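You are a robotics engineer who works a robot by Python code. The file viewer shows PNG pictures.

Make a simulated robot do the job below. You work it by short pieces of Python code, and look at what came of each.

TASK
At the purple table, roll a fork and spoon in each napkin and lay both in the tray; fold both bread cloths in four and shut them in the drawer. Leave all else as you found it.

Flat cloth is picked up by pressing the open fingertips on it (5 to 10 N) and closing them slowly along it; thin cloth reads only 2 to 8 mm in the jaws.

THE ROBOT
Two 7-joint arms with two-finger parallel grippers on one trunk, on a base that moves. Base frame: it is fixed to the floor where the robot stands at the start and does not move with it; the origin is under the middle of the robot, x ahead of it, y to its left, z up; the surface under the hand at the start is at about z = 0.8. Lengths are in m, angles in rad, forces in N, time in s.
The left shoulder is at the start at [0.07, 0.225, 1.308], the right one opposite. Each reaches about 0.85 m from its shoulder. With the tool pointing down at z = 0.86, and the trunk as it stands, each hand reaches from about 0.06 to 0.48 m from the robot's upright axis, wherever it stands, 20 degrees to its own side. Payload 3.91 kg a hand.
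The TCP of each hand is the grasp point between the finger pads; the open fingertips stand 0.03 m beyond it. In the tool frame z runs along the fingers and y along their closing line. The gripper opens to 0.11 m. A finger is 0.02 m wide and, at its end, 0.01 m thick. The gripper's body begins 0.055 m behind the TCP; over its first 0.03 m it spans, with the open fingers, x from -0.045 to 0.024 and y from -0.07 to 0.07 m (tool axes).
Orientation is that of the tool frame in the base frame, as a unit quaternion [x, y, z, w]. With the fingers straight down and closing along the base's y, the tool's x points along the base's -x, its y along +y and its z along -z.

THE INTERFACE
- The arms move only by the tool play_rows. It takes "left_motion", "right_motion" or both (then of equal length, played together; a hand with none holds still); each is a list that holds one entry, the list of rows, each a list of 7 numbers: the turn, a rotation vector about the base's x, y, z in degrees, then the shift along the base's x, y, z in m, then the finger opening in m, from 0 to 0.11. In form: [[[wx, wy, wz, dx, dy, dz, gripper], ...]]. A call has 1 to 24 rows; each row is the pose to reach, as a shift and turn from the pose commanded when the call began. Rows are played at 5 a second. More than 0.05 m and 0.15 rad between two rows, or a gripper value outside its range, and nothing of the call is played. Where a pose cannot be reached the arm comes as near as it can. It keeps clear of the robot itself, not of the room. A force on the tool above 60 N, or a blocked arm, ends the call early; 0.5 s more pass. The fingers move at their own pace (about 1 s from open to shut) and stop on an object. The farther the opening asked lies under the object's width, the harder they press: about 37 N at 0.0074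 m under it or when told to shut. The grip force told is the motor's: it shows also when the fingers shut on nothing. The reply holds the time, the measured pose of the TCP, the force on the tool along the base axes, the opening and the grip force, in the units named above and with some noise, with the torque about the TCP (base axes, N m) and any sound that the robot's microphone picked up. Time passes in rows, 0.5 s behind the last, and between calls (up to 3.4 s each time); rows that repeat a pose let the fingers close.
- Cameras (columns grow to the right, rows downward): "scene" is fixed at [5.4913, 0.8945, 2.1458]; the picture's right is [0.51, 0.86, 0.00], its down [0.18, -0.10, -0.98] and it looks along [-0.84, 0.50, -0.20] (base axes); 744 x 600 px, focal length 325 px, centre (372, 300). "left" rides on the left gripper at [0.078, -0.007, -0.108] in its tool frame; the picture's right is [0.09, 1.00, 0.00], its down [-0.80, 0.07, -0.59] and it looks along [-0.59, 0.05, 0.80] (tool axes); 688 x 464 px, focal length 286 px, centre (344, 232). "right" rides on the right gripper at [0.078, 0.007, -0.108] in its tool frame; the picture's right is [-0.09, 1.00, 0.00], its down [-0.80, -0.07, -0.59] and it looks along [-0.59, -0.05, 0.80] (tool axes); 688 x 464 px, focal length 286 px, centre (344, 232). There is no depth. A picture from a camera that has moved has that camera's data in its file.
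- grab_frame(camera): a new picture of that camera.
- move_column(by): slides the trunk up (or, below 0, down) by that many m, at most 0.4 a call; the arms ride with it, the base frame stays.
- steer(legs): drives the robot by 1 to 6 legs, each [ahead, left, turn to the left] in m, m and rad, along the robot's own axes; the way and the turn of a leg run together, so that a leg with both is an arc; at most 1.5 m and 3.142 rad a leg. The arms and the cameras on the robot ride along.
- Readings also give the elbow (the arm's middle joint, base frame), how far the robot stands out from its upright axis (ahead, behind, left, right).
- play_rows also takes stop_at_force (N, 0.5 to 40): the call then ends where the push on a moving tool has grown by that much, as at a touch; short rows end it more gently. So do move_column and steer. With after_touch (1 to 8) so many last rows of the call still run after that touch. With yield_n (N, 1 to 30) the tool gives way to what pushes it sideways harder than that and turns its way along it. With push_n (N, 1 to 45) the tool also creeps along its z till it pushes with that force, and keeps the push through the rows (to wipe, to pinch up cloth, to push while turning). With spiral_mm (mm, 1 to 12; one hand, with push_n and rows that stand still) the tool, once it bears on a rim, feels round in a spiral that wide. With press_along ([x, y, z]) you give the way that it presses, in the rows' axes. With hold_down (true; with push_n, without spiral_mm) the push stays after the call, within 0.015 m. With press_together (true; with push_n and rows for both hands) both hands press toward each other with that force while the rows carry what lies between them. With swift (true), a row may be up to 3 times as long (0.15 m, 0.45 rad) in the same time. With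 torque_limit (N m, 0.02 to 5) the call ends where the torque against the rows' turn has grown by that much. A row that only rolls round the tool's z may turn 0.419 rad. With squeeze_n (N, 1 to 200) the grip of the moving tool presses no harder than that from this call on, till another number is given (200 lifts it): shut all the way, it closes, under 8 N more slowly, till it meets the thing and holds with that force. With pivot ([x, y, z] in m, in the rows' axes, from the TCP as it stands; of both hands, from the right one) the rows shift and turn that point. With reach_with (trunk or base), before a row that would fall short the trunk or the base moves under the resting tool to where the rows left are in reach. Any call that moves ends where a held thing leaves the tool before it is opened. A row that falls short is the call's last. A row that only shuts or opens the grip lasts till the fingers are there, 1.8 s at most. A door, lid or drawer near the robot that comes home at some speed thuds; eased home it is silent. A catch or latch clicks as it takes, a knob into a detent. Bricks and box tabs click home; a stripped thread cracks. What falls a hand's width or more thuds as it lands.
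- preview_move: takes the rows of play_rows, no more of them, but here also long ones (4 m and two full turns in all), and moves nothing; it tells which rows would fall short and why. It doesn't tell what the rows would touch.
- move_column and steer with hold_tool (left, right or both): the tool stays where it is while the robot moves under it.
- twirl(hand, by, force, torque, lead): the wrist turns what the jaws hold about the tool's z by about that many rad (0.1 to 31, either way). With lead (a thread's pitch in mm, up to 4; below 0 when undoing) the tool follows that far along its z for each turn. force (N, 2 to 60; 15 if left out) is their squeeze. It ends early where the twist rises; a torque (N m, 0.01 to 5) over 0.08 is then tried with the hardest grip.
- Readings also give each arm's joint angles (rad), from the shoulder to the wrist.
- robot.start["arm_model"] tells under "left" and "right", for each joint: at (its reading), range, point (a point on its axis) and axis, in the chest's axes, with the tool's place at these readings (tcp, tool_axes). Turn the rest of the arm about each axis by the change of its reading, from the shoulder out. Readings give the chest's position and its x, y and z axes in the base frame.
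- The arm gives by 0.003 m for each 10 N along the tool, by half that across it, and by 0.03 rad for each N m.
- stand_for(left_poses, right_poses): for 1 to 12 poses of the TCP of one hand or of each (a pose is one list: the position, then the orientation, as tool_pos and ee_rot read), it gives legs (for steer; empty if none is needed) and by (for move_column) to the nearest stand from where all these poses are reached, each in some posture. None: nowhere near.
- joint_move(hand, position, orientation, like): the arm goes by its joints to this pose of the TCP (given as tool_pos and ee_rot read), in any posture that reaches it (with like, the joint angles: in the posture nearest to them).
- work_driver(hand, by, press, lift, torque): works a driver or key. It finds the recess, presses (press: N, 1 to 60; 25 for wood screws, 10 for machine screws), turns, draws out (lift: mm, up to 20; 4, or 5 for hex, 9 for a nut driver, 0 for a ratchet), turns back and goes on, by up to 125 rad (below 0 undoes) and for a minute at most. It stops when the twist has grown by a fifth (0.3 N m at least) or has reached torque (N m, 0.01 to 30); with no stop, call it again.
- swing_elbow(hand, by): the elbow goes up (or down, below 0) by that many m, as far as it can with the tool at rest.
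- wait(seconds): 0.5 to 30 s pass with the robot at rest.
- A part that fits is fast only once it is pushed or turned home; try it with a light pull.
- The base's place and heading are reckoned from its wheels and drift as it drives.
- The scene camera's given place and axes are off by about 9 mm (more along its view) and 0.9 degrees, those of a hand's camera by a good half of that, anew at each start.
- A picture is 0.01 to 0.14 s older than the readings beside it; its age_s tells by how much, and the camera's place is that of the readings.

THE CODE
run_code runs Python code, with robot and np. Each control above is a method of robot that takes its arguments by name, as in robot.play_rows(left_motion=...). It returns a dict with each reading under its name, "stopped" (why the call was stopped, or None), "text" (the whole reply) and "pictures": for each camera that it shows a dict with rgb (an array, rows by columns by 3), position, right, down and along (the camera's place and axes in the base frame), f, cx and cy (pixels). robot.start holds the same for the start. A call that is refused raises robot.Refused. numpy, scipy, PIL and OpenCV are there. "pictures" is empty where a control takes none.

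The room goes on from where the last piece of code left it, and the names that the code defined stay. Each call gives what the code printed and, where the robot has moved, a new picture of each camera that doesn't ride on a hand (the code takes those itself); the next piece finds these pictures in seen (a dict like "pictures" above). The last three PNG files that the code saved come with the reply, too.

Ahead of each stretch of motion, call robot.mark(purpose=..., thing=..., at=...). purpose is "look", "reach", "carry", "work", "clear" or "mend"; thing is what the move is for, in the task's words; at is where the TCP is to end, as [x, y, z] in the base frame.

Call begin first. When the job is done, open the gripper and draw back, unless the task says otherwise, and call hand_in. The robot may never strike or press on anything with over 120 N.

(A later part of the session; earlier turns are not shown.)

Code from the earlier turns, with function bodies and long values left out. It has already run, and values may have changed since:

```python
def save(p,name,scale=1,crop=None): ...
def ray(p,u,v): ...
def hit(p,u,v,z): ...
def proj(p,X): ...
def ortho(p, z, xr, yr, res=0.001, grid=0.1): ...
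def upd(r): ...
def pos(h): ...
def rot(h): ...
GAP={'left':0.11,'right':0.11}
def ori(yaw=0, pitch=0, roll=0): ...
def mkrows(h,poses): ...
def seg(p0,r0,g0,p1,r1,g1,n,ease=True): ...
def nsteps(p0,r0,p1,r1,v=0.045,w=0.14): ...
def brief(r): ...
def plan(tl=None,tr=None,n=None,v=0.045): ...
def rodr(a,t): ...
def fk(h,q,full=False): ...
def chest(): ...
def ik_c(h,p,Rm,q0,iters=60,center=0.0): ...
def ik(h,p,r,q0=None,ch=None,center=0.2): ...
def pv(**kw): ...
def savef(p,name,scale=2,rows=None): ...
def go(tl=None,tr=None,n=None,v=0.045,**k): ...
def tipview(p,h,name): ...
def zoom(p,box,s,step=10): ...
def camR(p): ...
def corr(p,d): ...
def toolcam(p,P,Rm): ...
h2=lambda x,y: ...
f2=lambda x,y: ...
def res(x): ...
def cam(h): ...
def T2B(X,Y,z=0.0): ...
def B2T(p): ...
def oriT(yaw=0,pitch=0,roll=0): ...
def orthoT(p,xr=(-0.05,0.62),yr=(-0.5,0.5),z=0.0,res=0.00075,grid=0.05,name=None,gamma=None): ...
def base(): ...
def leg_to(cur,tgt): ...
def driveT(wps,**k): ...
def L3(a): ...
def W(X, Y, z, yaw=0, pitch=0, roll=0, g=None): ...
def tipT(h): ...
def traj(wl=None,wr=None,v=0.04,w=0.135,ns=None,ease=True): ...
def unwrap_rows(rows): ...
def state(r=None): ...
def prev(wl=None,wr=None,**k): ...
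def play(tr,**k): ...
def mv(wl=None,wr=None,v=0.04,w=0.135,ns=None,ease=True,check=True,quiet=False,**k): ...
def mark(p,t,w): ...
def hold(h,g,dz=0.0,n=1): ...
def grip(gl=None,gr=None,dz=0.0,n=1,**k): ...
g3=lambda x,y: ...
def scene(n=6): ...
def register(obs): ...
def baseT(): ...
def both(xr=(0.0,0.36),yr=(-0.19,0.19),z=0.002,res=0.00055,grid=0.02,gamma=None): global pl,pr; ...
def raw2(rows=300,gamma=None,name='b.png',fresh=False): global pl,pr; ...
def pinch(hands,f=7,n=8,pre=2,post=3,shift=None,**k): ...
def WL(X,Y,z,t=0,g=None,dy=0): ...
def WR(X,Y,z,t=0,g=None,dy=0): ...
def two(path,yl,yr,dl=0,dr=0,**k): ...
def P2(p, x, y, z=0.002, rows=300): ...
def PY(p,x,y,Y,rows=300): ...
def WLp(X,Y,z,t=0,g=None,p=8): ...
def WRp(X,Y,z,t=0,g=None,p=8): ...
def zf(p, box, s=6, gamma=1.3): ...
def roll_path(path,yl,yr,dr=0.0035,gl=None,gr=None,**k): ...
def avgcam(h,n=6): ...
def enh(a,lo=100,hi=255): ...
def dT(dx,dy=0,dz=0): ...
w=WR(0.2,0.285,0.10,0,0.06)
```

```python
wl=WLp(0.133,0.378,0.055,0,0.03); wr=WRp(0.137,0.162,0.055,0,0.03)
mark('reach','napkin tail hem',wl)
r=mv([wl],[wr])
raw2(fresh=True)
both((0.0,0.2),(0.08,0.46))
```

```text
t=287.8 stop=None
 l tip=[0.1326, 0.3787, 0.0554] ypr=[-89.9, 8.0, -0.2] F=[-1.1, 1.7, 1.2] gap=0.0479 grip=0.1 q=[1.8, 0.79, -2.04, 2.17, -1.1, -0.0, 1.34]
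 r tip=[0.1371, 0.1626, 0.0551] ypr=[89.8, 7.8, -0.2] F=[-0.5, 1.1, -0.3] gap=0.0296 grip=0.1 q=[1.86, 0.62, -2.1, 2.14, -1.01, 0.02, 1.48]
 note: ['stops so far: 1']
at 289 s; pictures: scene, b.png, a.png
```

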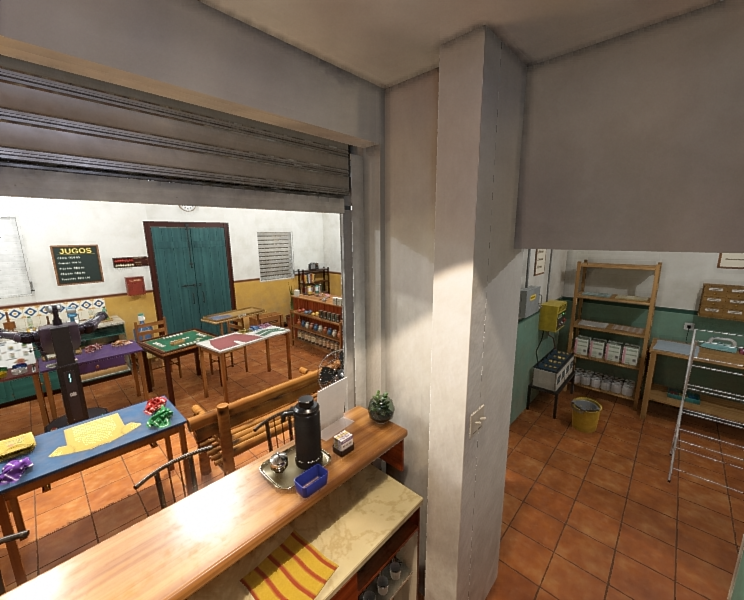

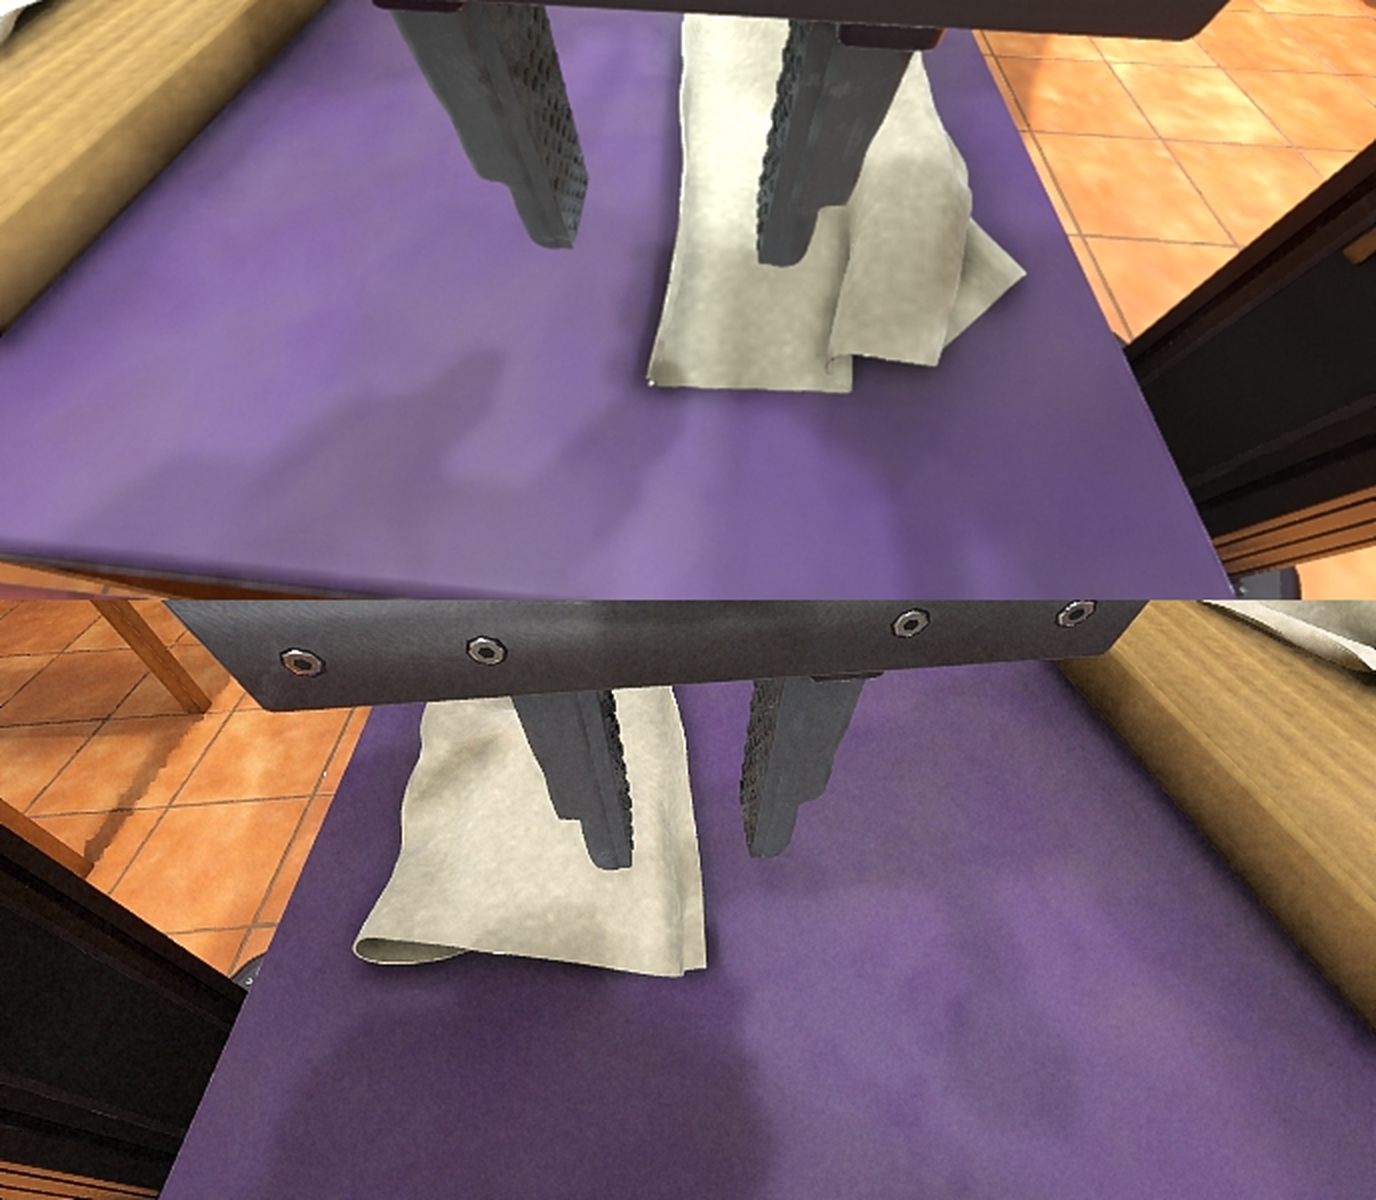

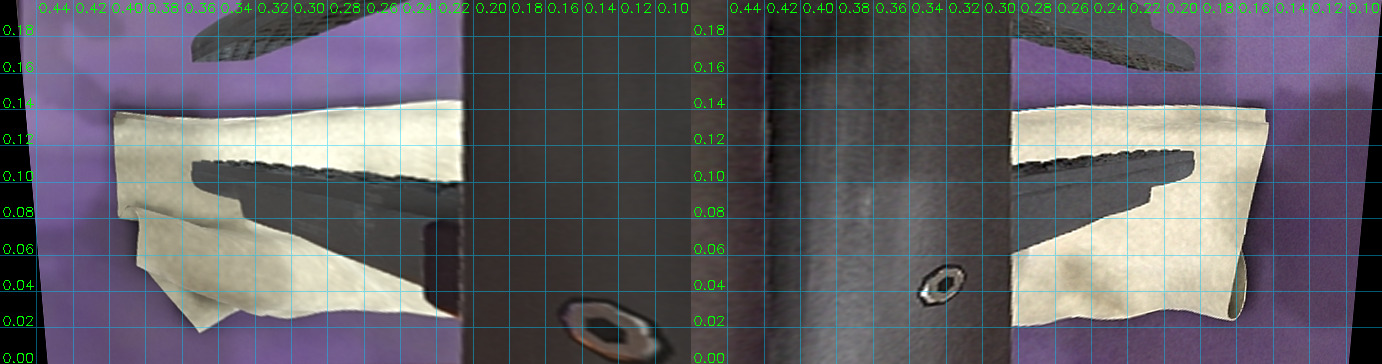

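```python
r=mv([WLp(0.133,0.381,0.02,0,0.028),WLp(0.133,0.381,0.004,0,0.028)],[WRp(0.125,0.158,0.02,0,0.026),WRp(0.125,0.158,0.004,0,0.026)],v=0.02)
raw2(fresh=True)
```

```text
t=290.1 stop=None
 l tip=[0.1329, 0.3807, 0.0034] ypr=[-89.9, 8.1, 0.0] F=[-0.2, 0.9, 1.9] gap=0.0285 grip=0.1 q=[1.69, 0.76, -2.11, 2.1, -0.99, -0.11, 1.26]
 r tip=[0.1247, 0.1576, 0.0043] ypr=[89.9, 8.3, 0.0] F=[-1.4, -0.2, 0.3] gap=0.0256 grip=0.0 q=[1.75, 0.61, -2.18, 2.11, -0.92, -0.1, 1.42]
 note: ['stops so far: 1']
at 291 s; pictures: scene, b.png
```

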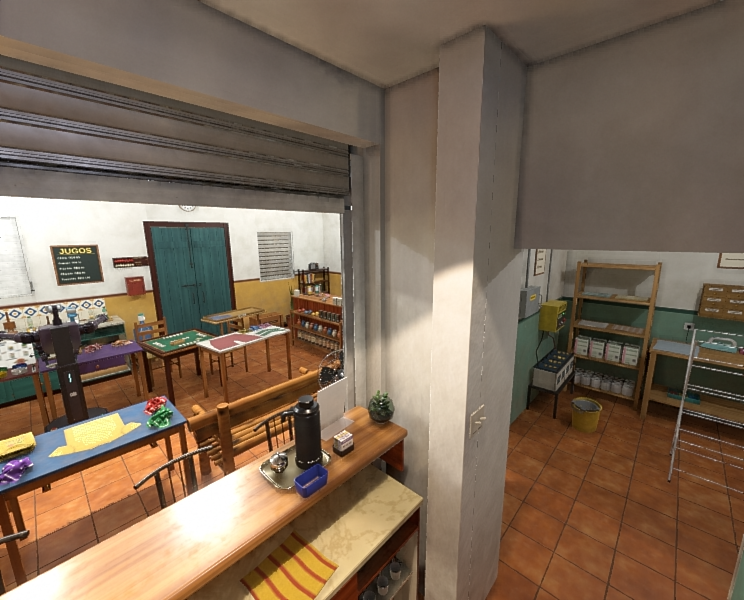

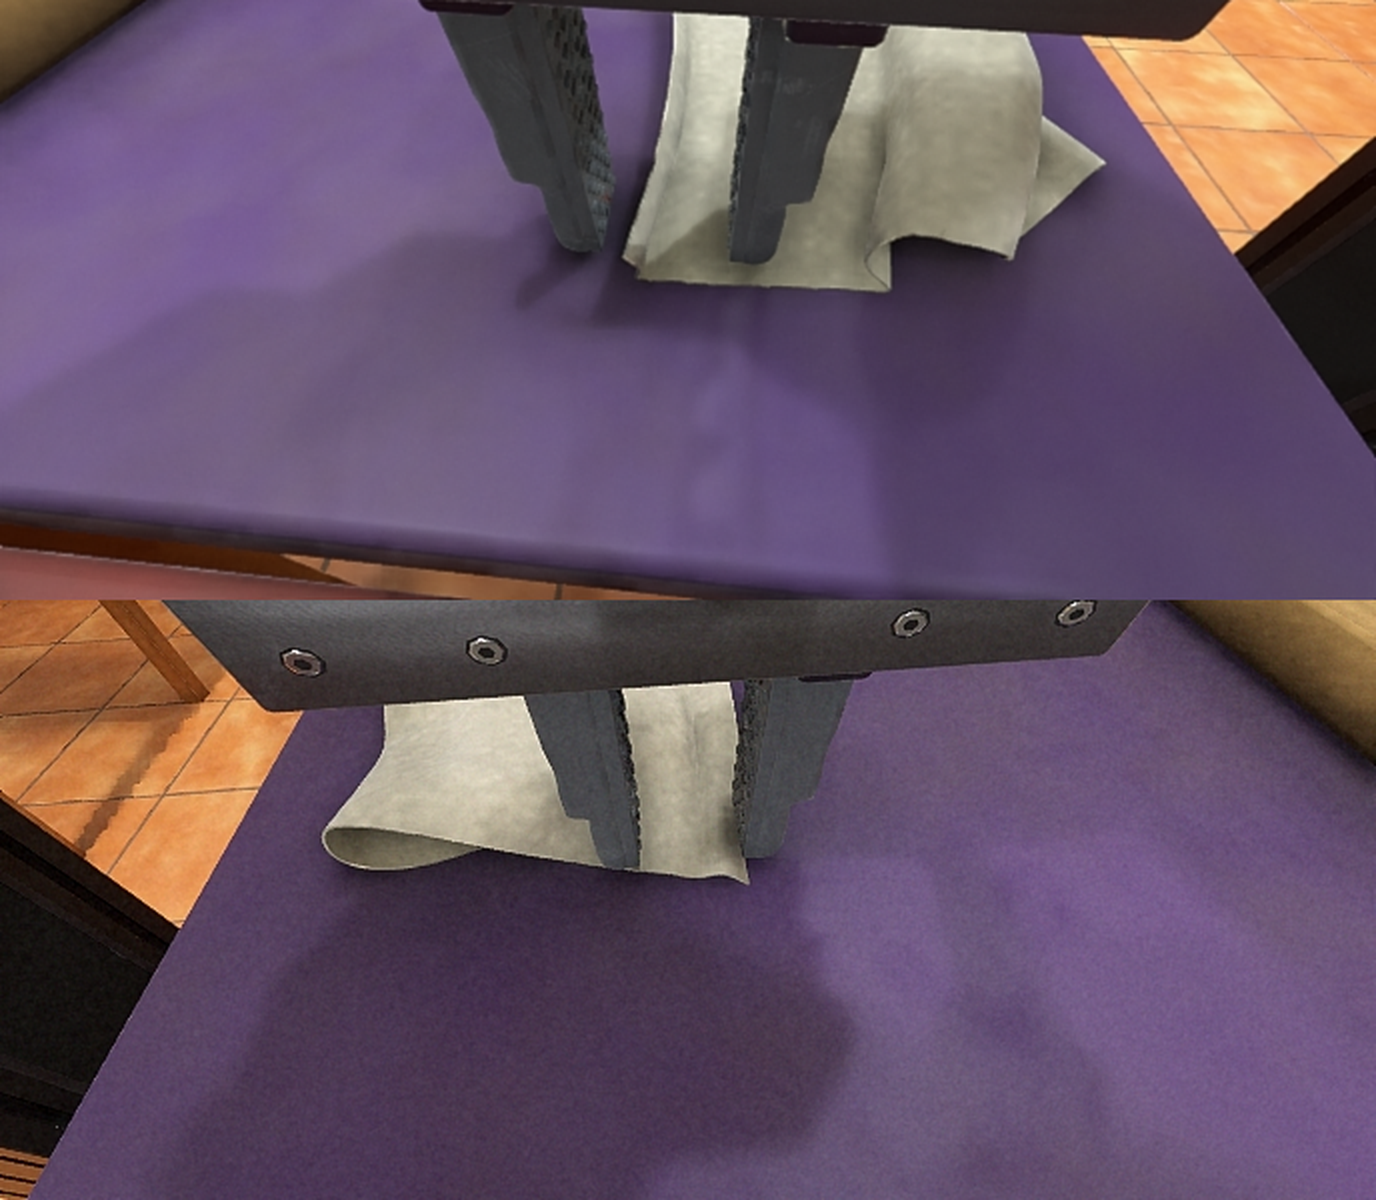

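```python
r=pinch(['left','right'],f=6,n=7,pre=2,post=2)
raw2(fresh=True)
```

```text
t=294.7 stop=stopped in row 8 (right hand): the held thing left the tool; the commanded pose is now the measured one
 l tip=[0.1334, 0.3799, 0.003] ypr=[-90.1, 8.0, 0.2] F=[0.1, 0.3, 4.3] gap=0.0046 grip=0.2 q=[1.69, 0.75, -2.11, 2.1, -0.99, -0.11, 1.26]
 r tip=[0.1251, 0.1581, 0.003] ypr=[90.3, 8.3, 0.2] F=[-0.2, -1.6, 2.3] gap=0.0017 grip=25.7 q=[1.75, 0.61, -2.17, 2.1, -0.92, -0.1, 1.4]
 note: ['stops so far: 1', 'stopped in row 8 (right hand): the held thing left the tool; the commanded pose is now the measured one']
at 295 s; pictures: scene, b.png
```

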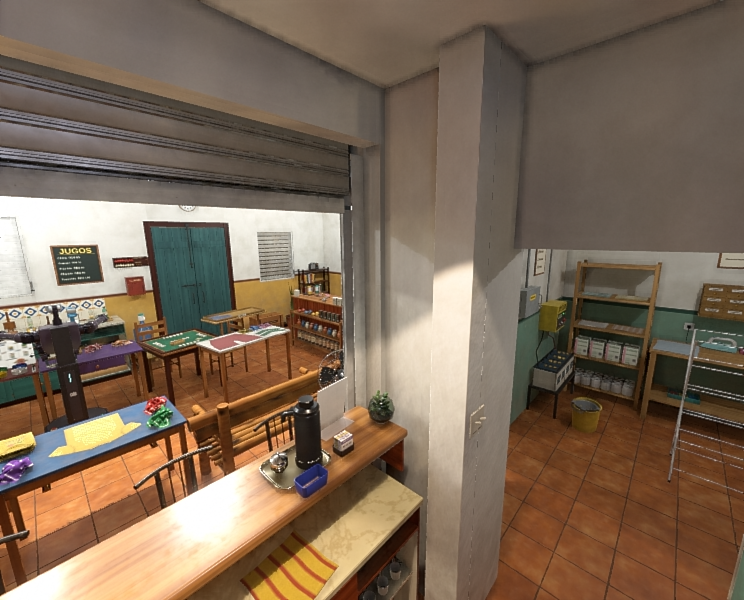

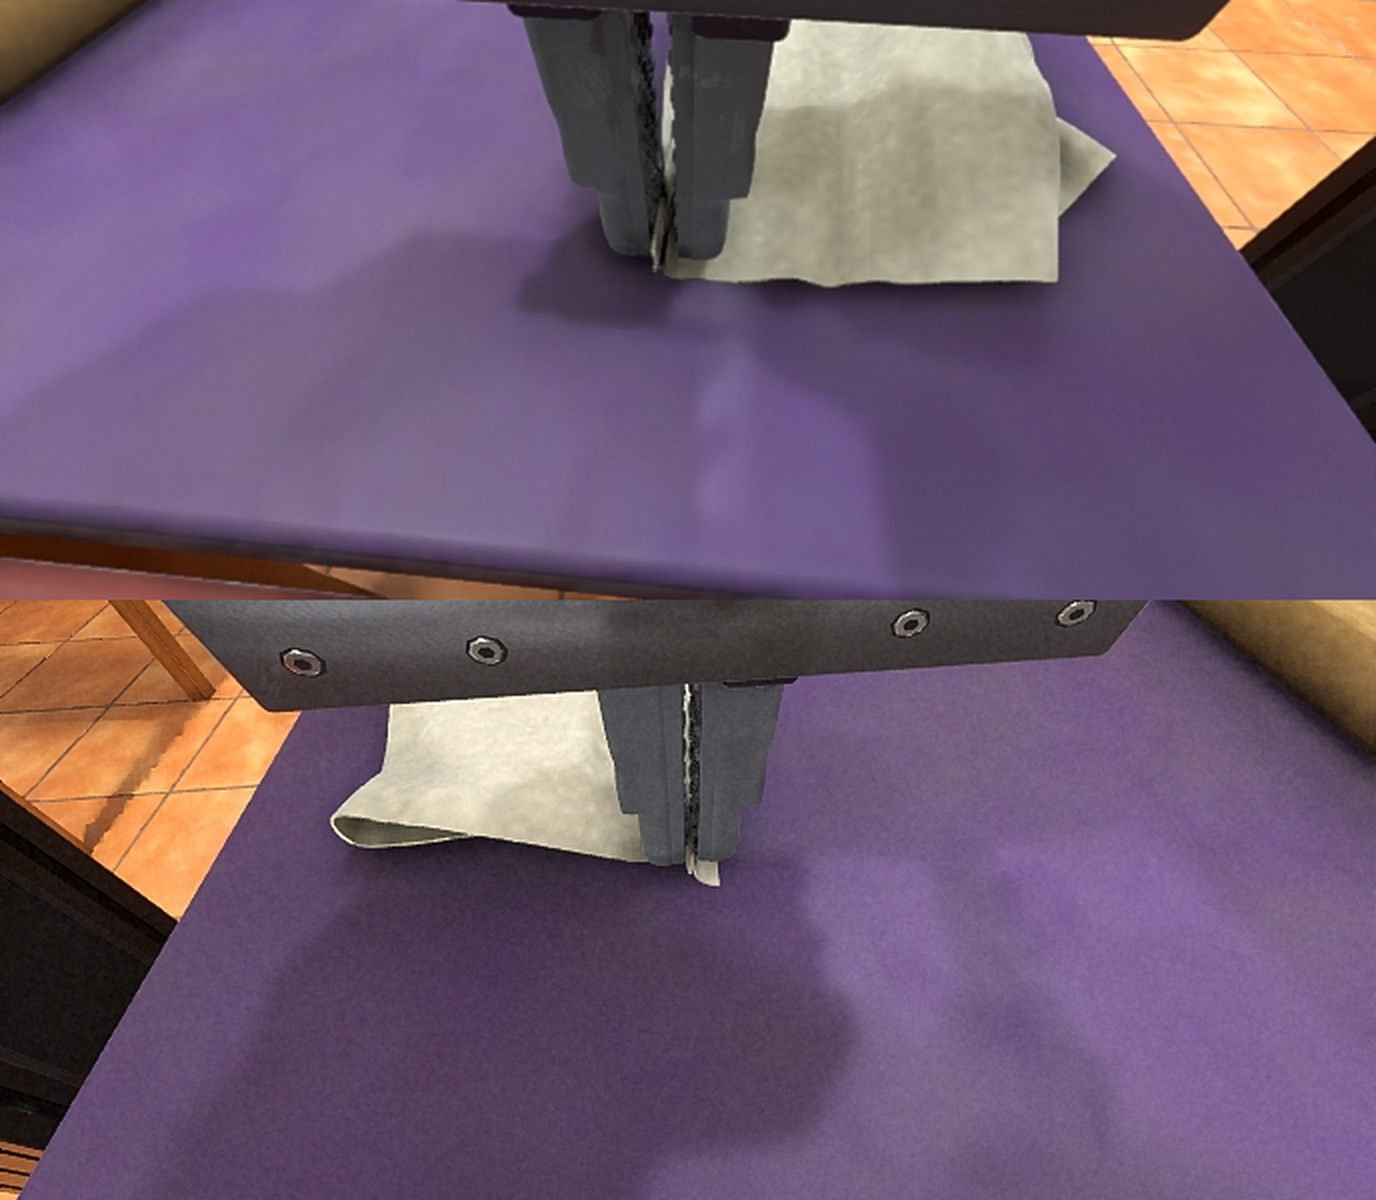

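```python
GAP['left']=0.0046; GAP['right']=0.0
mark('work','napkin tail: lift it to take up the slack',WLp(0.06,0.38,0.105))
r=grip(0.0,0.0,n=2)
r=mv([WLp(0.128,0.380,0.035,0,0.0),WLp(0.105,0.380,0.075),WLp(0.07,0.380,0.10)],[WRp(0.122,0.158,0.035,0,0.0),WRp(0.102,0.158,0.075),WRp(0.07,0.158,0.10)],v=0.02)
raw2(fresh=True)
```

```text
t=295.9 stop=None
 l tip=[0.1334, 0.3801, 0.003] ypr=[-90.2, 8.3, 0.4] F=[-0.1, 0.0, 4.7] gap=0.0021 grip=22.4 q=[1.69, 0.76, -2.11, 2.1, -0.99, -0.12, 1.25]
 r tip=[0.1253, 0.1583, 0.003] ypr=[90.3, 8.3, 0.2] F=[-1.5, -1.7, 1.6] gap=0.0019 grip=22.4 q=[1.75, 0.61, -2.17, 2.1, -0.92, -0.09, 1.4]
 note: ['stops so far: 1']
t=298.0 stop=None
 l tip=[0.0703, 0.3804, 0.1002] ypr=[-90.1, 8.0, -0.0] F=[-3.0, 1.2, 1.6] gap=0.0021 grip=22.4 q=[1.89, 0.88, -1.95, 2.44, -1.19, 0.04, 1.52]
 r tip=[0.07, 0.1584, 0.0996] ypr=[90.3, 7.9, -0.1] F=[-3.0, -1.3, -0.8] gap=0.0019 grip=23.0 q=[1.97, 0.7, -2.02, 2.42, -1.09, 0.05, 1.67]
 note: ['stops so far: 1']
at 298 s; pictures: scene, b.png
```

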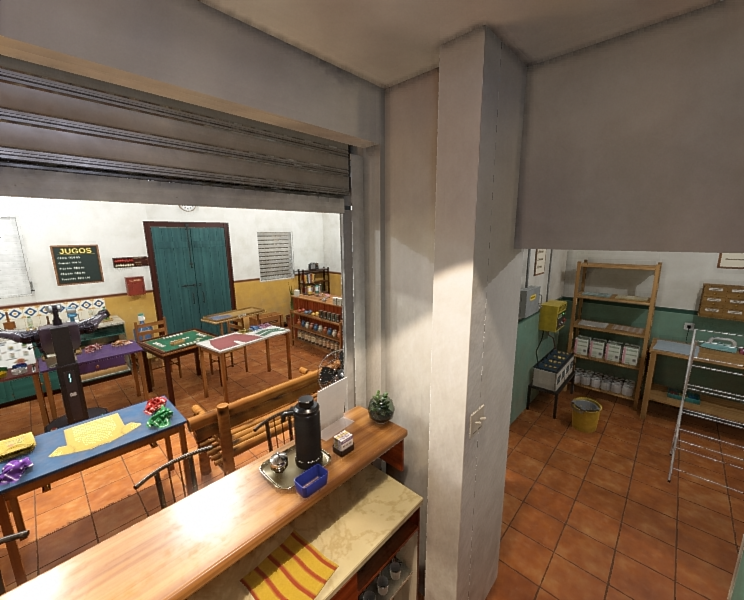

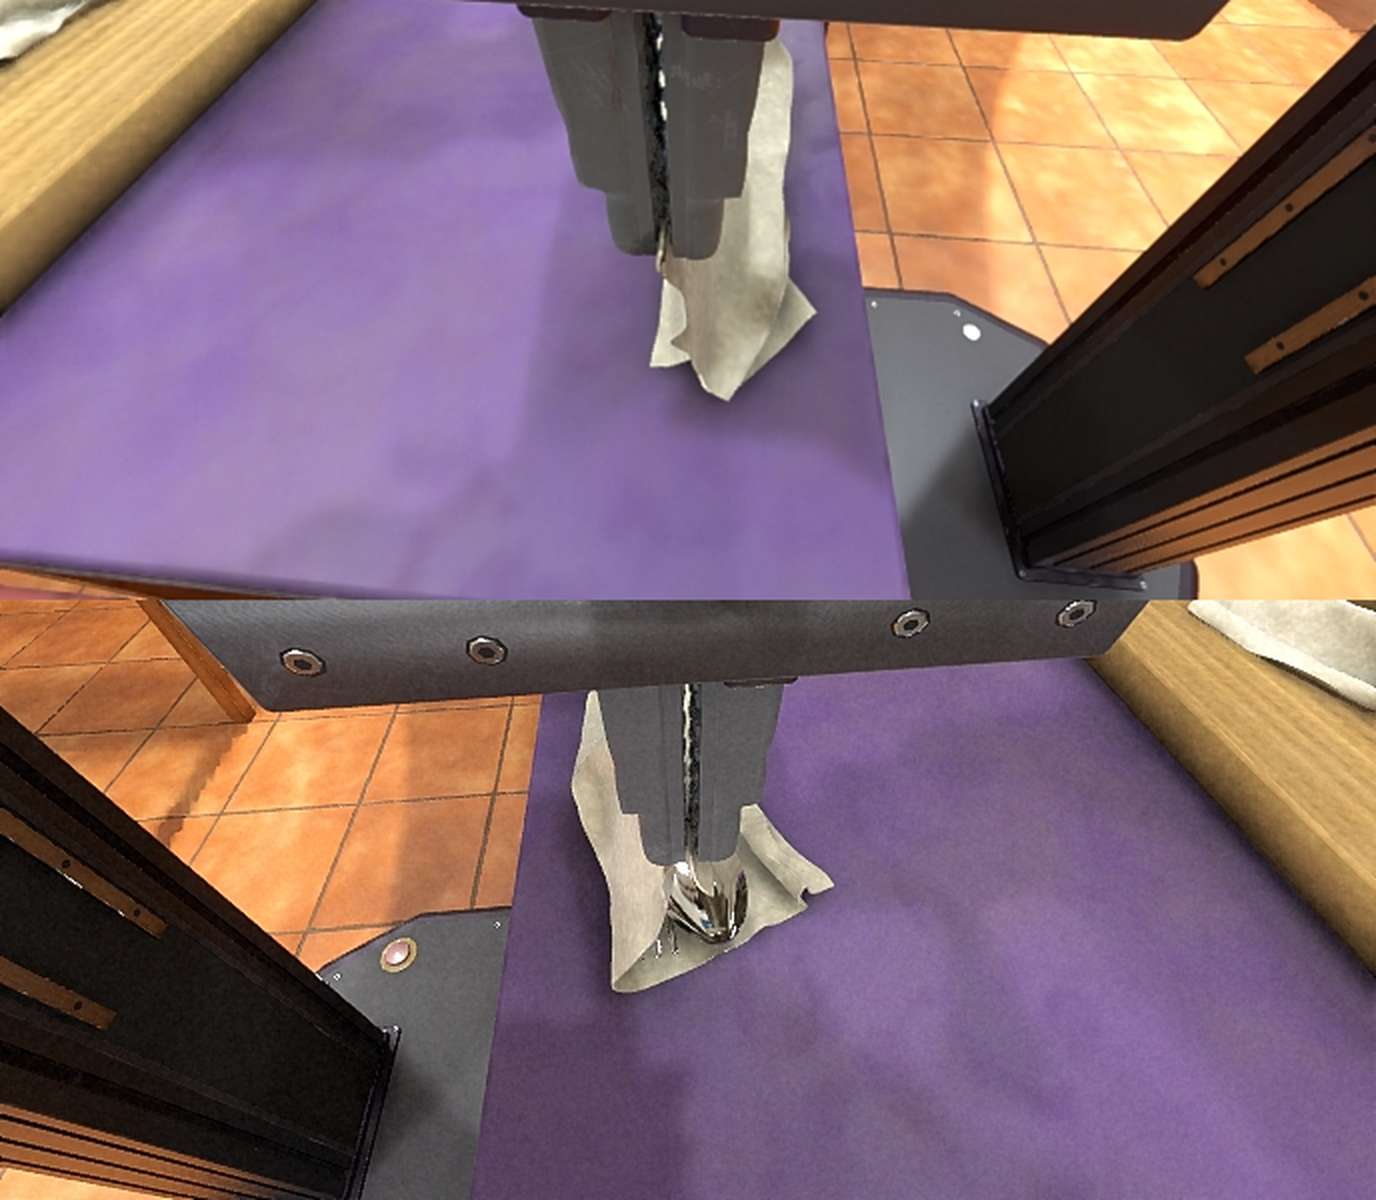

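```python
mark('mend','napkin: open it to roll it anew',WLp(-0.025,0.38,0.06,-20))
r=mv([WLp(0.04,0.380,0.11,-8),WLp(0.0,0.380,0.095,-16),WLp(-0.025,0.380,0.06,-22)],[WRp(0.04,0.158,0.11,-8),WRp(0.0,0.158,0.095,-16),WRp(-0.025,0.158,0.06,-22)],v=0.025)
raw2(fresh=True)
both((-0.04,0.2),(0.08,0.46))
```

```text
t=300.3 stop=None
 l tip=[-0.0242, 0.3795, 0.0593] ypr=[-86.8, 7.2, -22.0] F=[-1.3, 0.5, 0.4] gap=0.0021 grip=22.9 q=[1.75, 0.84, -2.06, 2.4, -1.13, 0.21, 1.54]
 r tip=[-0.0248, 0.1579, 0.0605] ypr=[86.8, 7.5, 22.2] F=[-2.0, -3.0, -1.3] gap=0.0017 grip=22.3 q=[1.79, 0.69, -2.09, 2.38, -1.02, 0.23, 1.66]
 note: ['stops so far: 1']
at 300 s; pictures: scene, b.png, a.png
```

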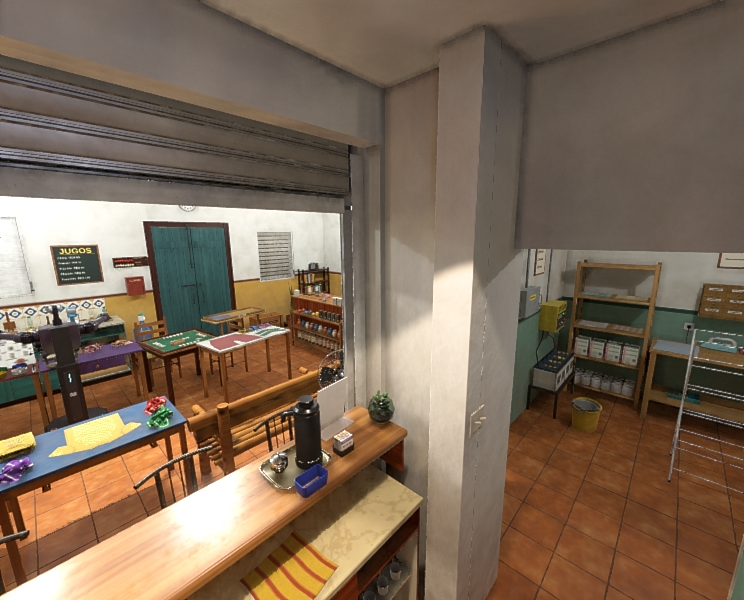

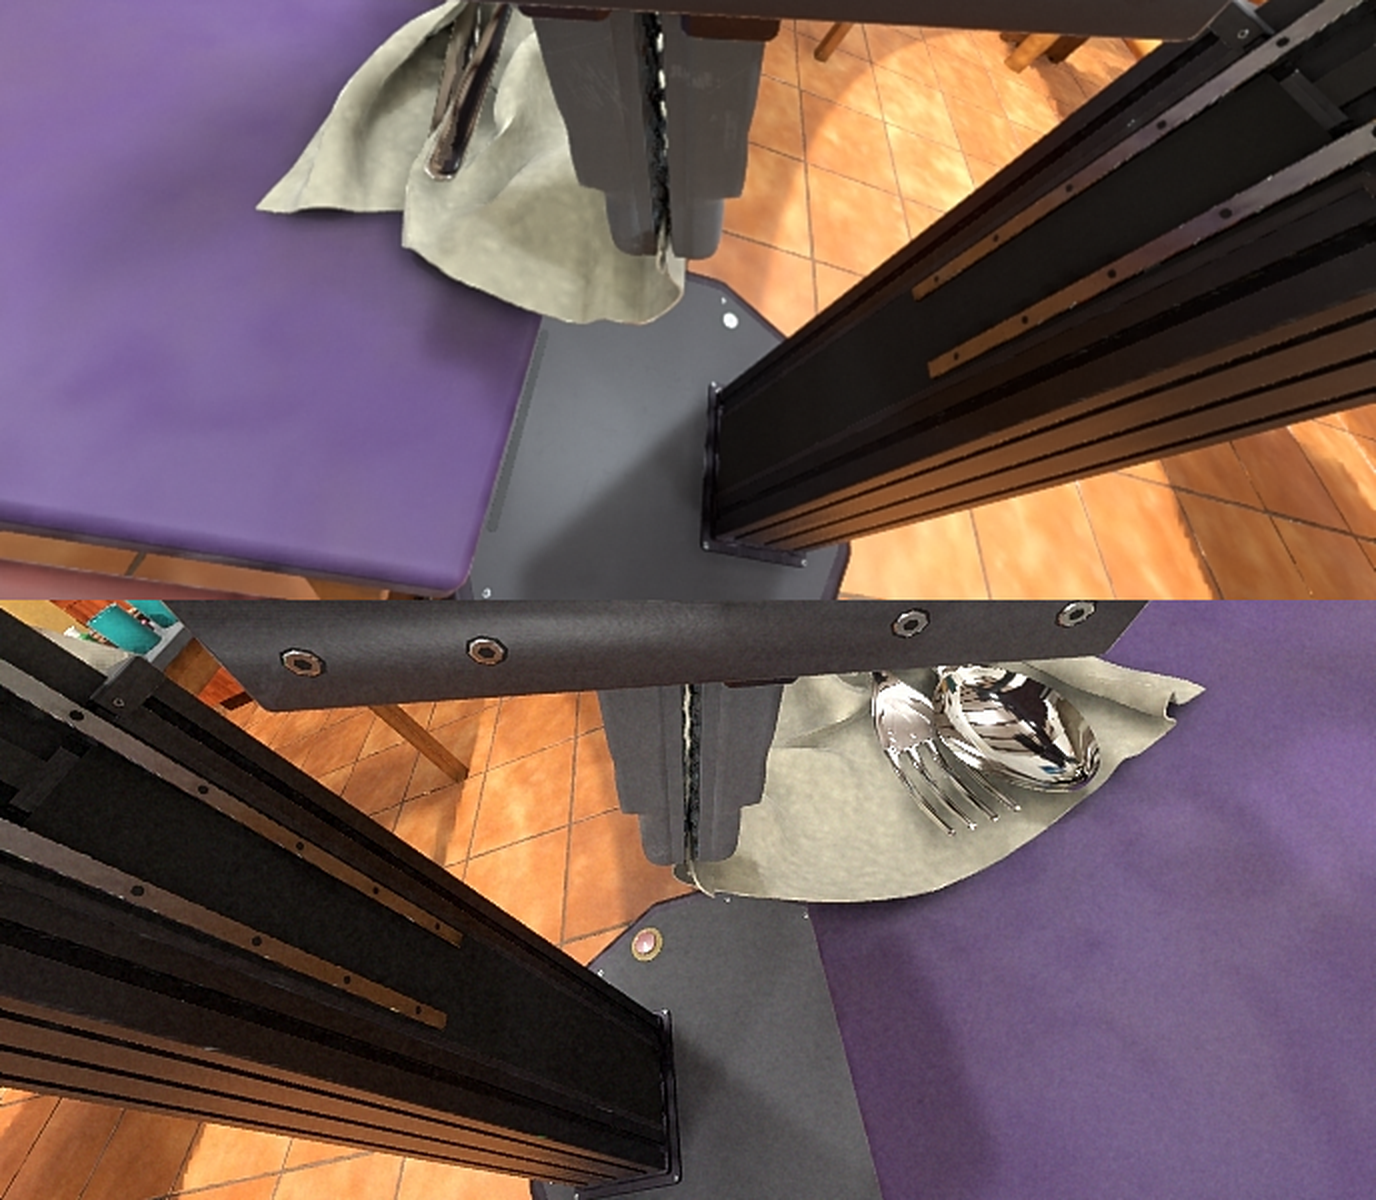

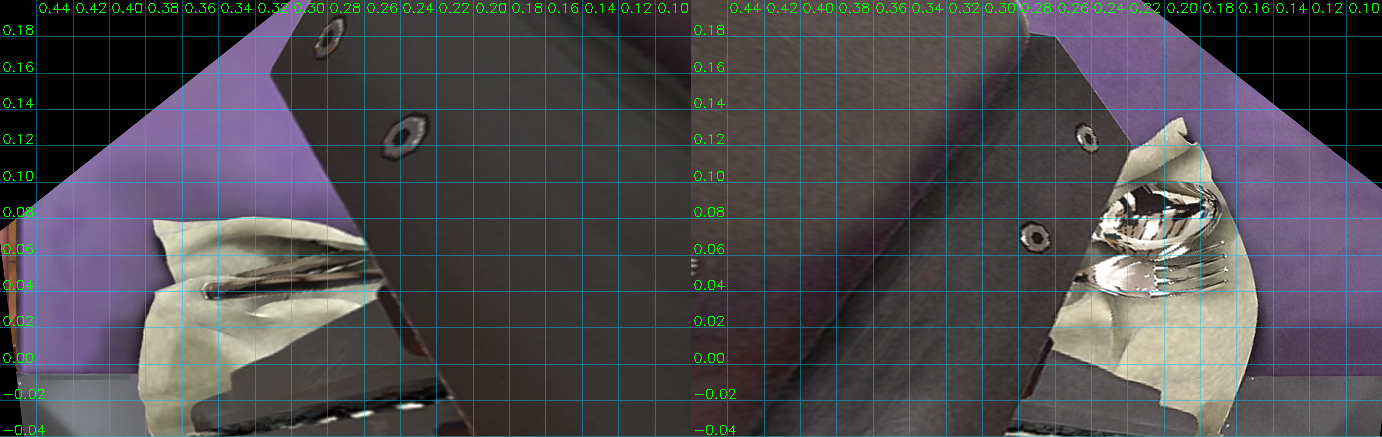

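```python
wl=WLp(0.070,0.366,0.06,0,0.026); wr=WRp(0.120,0.198,0.06,0,0.026)
mark('reach','napkin inner hem',wl)
r=mv([WLp(-0.027,0.380,0.058,-22,0.03),WLp(-0.02,0.378,0.075,-18,0.03),WLp(0.03,0.372,0.08,-8,0.028),wl],[WRp(-0.027,0.158,0.058,-22,0.03),WRp(-0.02,0.16,0.075,-18,0.03),WRp(0.05,0.178,0.08,-8,0.028),wr],ns=[4,1,None,None],v=0.03)
raw2(fresh=True)
both((-0.04,0.2),(0.08,0.46))
```

```text
t=303.6 stop=None
 l tip=[0.0697, 0.3655, 0.0592] ypr=[-89.7, 7.9, -0.3] F=[1.6, 0.3, 1.6] gap=0.0266 grip=0.1 q=[1.79, 0.79, -2.02, 2.37, -1.12, -0.09, 1.52]
 r tip=[0.1201, 0.1983, 0.06] ypr=[89.9, 7.8, -0.1] F=[0.3, 0.1, -2.1] gap=0.0268 grip=0.0 q=[1.86, 0.51, -2.06, 2.15, -1.01, 0.02, 1.6]
 note: ['stops so far: 1']
at 304 s; pictures: scene, b.png, a.png
```

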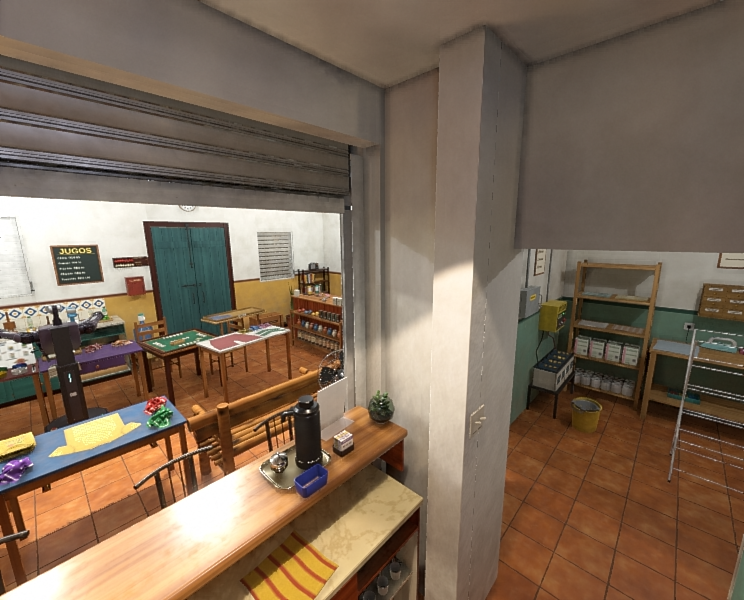

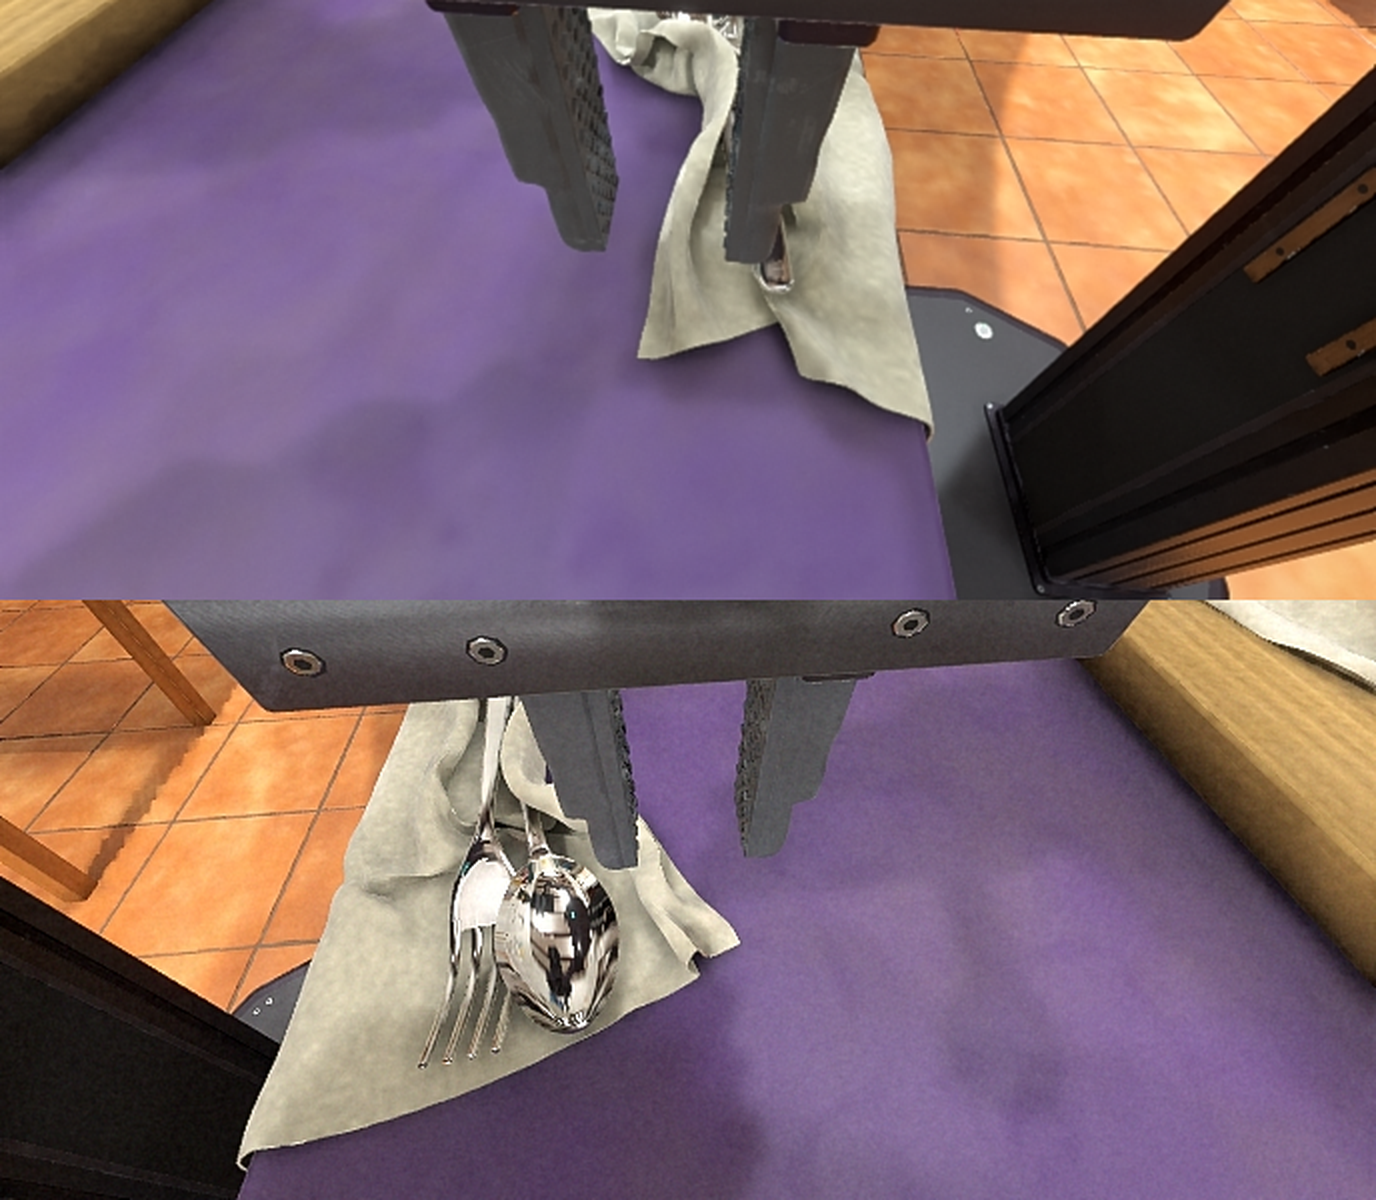

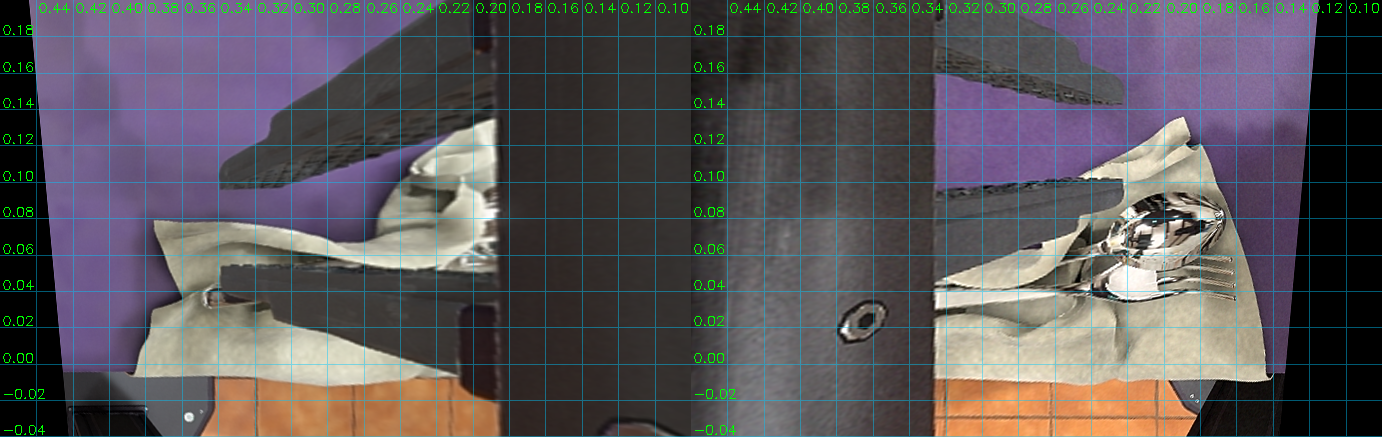

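```python
r=mv([WLp(0.066,0.359,0.025,0,0.024),WLp(0.066,0.359,0.0045,0,0.024)],[WRp(0.121,0.195,0.025,0,0.022),WRp(0.121,0.195,0.0045,0,0.022)],v=0.02)
raw2(fresh=True)
```

```text
t=305.5 stop=None
 l tip=[0.0659, 0.359, 0.0058] ypr=[-90.3, 8.0, 0.3] F=[-0.6, 0.5, 2.7] gap=0.0236 grip=0.0 q=[1.66, 0.72, -2.11, 2.29, -1.01, -0.25, 1.45]
 r tip=[0.1209, 0.1948, 0.0039] ypr=[89.9, 8.1, -0.3] F=[0.0, -1.1, 0.3] gap=0.0217 grip=0.1 q=[1.73, 0.48, -2.13, 2.08, -0.93, -0.1, 1.52]
 note: ['stops so far: 1']
at 306 s; pictures: scene, b.png
```

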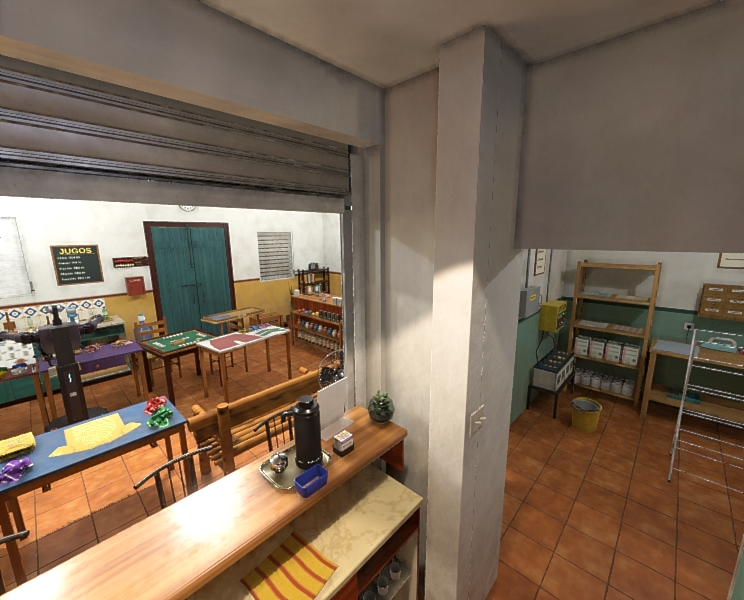

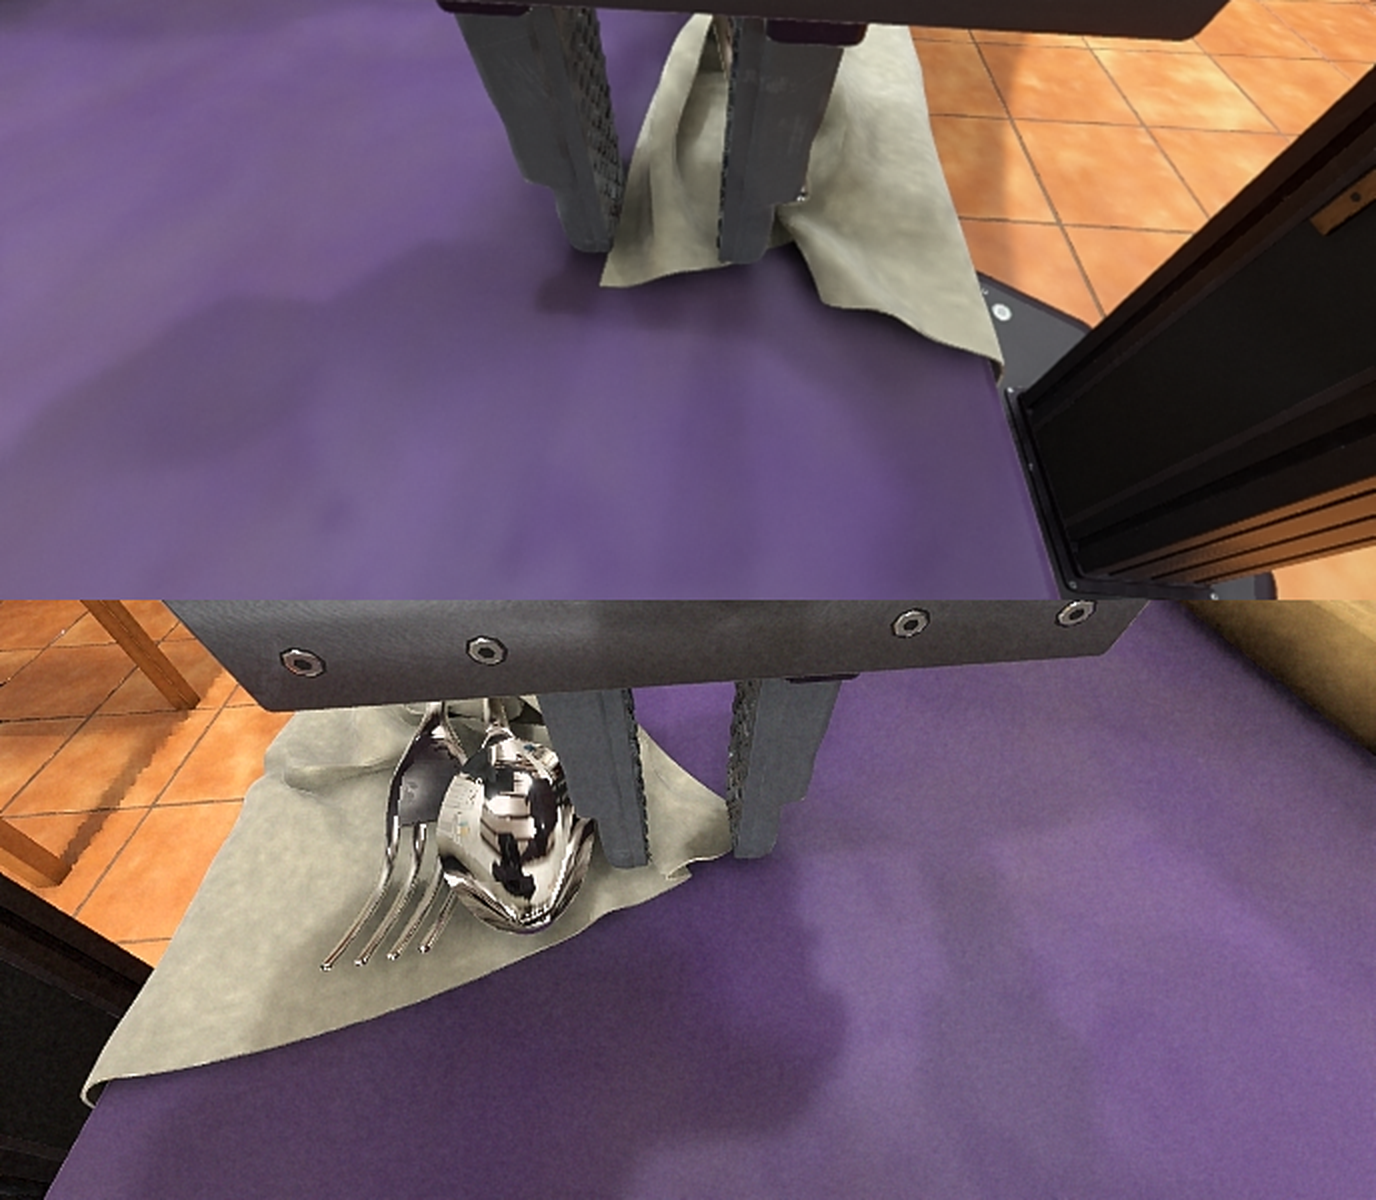

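```python
r=pinch(['left','right'],f=6,n=6,pre=2,post=2)
if r['stopped']:
    GAP['left']=0.004; GAP['right']=0.0; r=grip(0.0,0.0,n=2)
raw2(fresh=True)
```

```text
t=309.7 stop=None
 l tip=[0.066, 0.3587, 0.0028] ypr=[-90.5, 8.0, 0.3] F=[-0.3, 0.6, 5.5] gap=0.0019 grip=22.9 q=[1.65, 0.72, -2.11, 2.28, -1.01, -0.25, 1.44]
 r tip=[0.1201, 0.1956, 0.0028] ypr=[90.1, 8.1, 0.1] F=[-0.1, 1.8, 7.3] gap=0.0017 grip=22.5 q=[1.72, 0.48, -2.13, 2.06, -0.94, -0.1, 1.51]
 note: ['stops so far: 1']
at 310 s; pictures: scene, b.png
```

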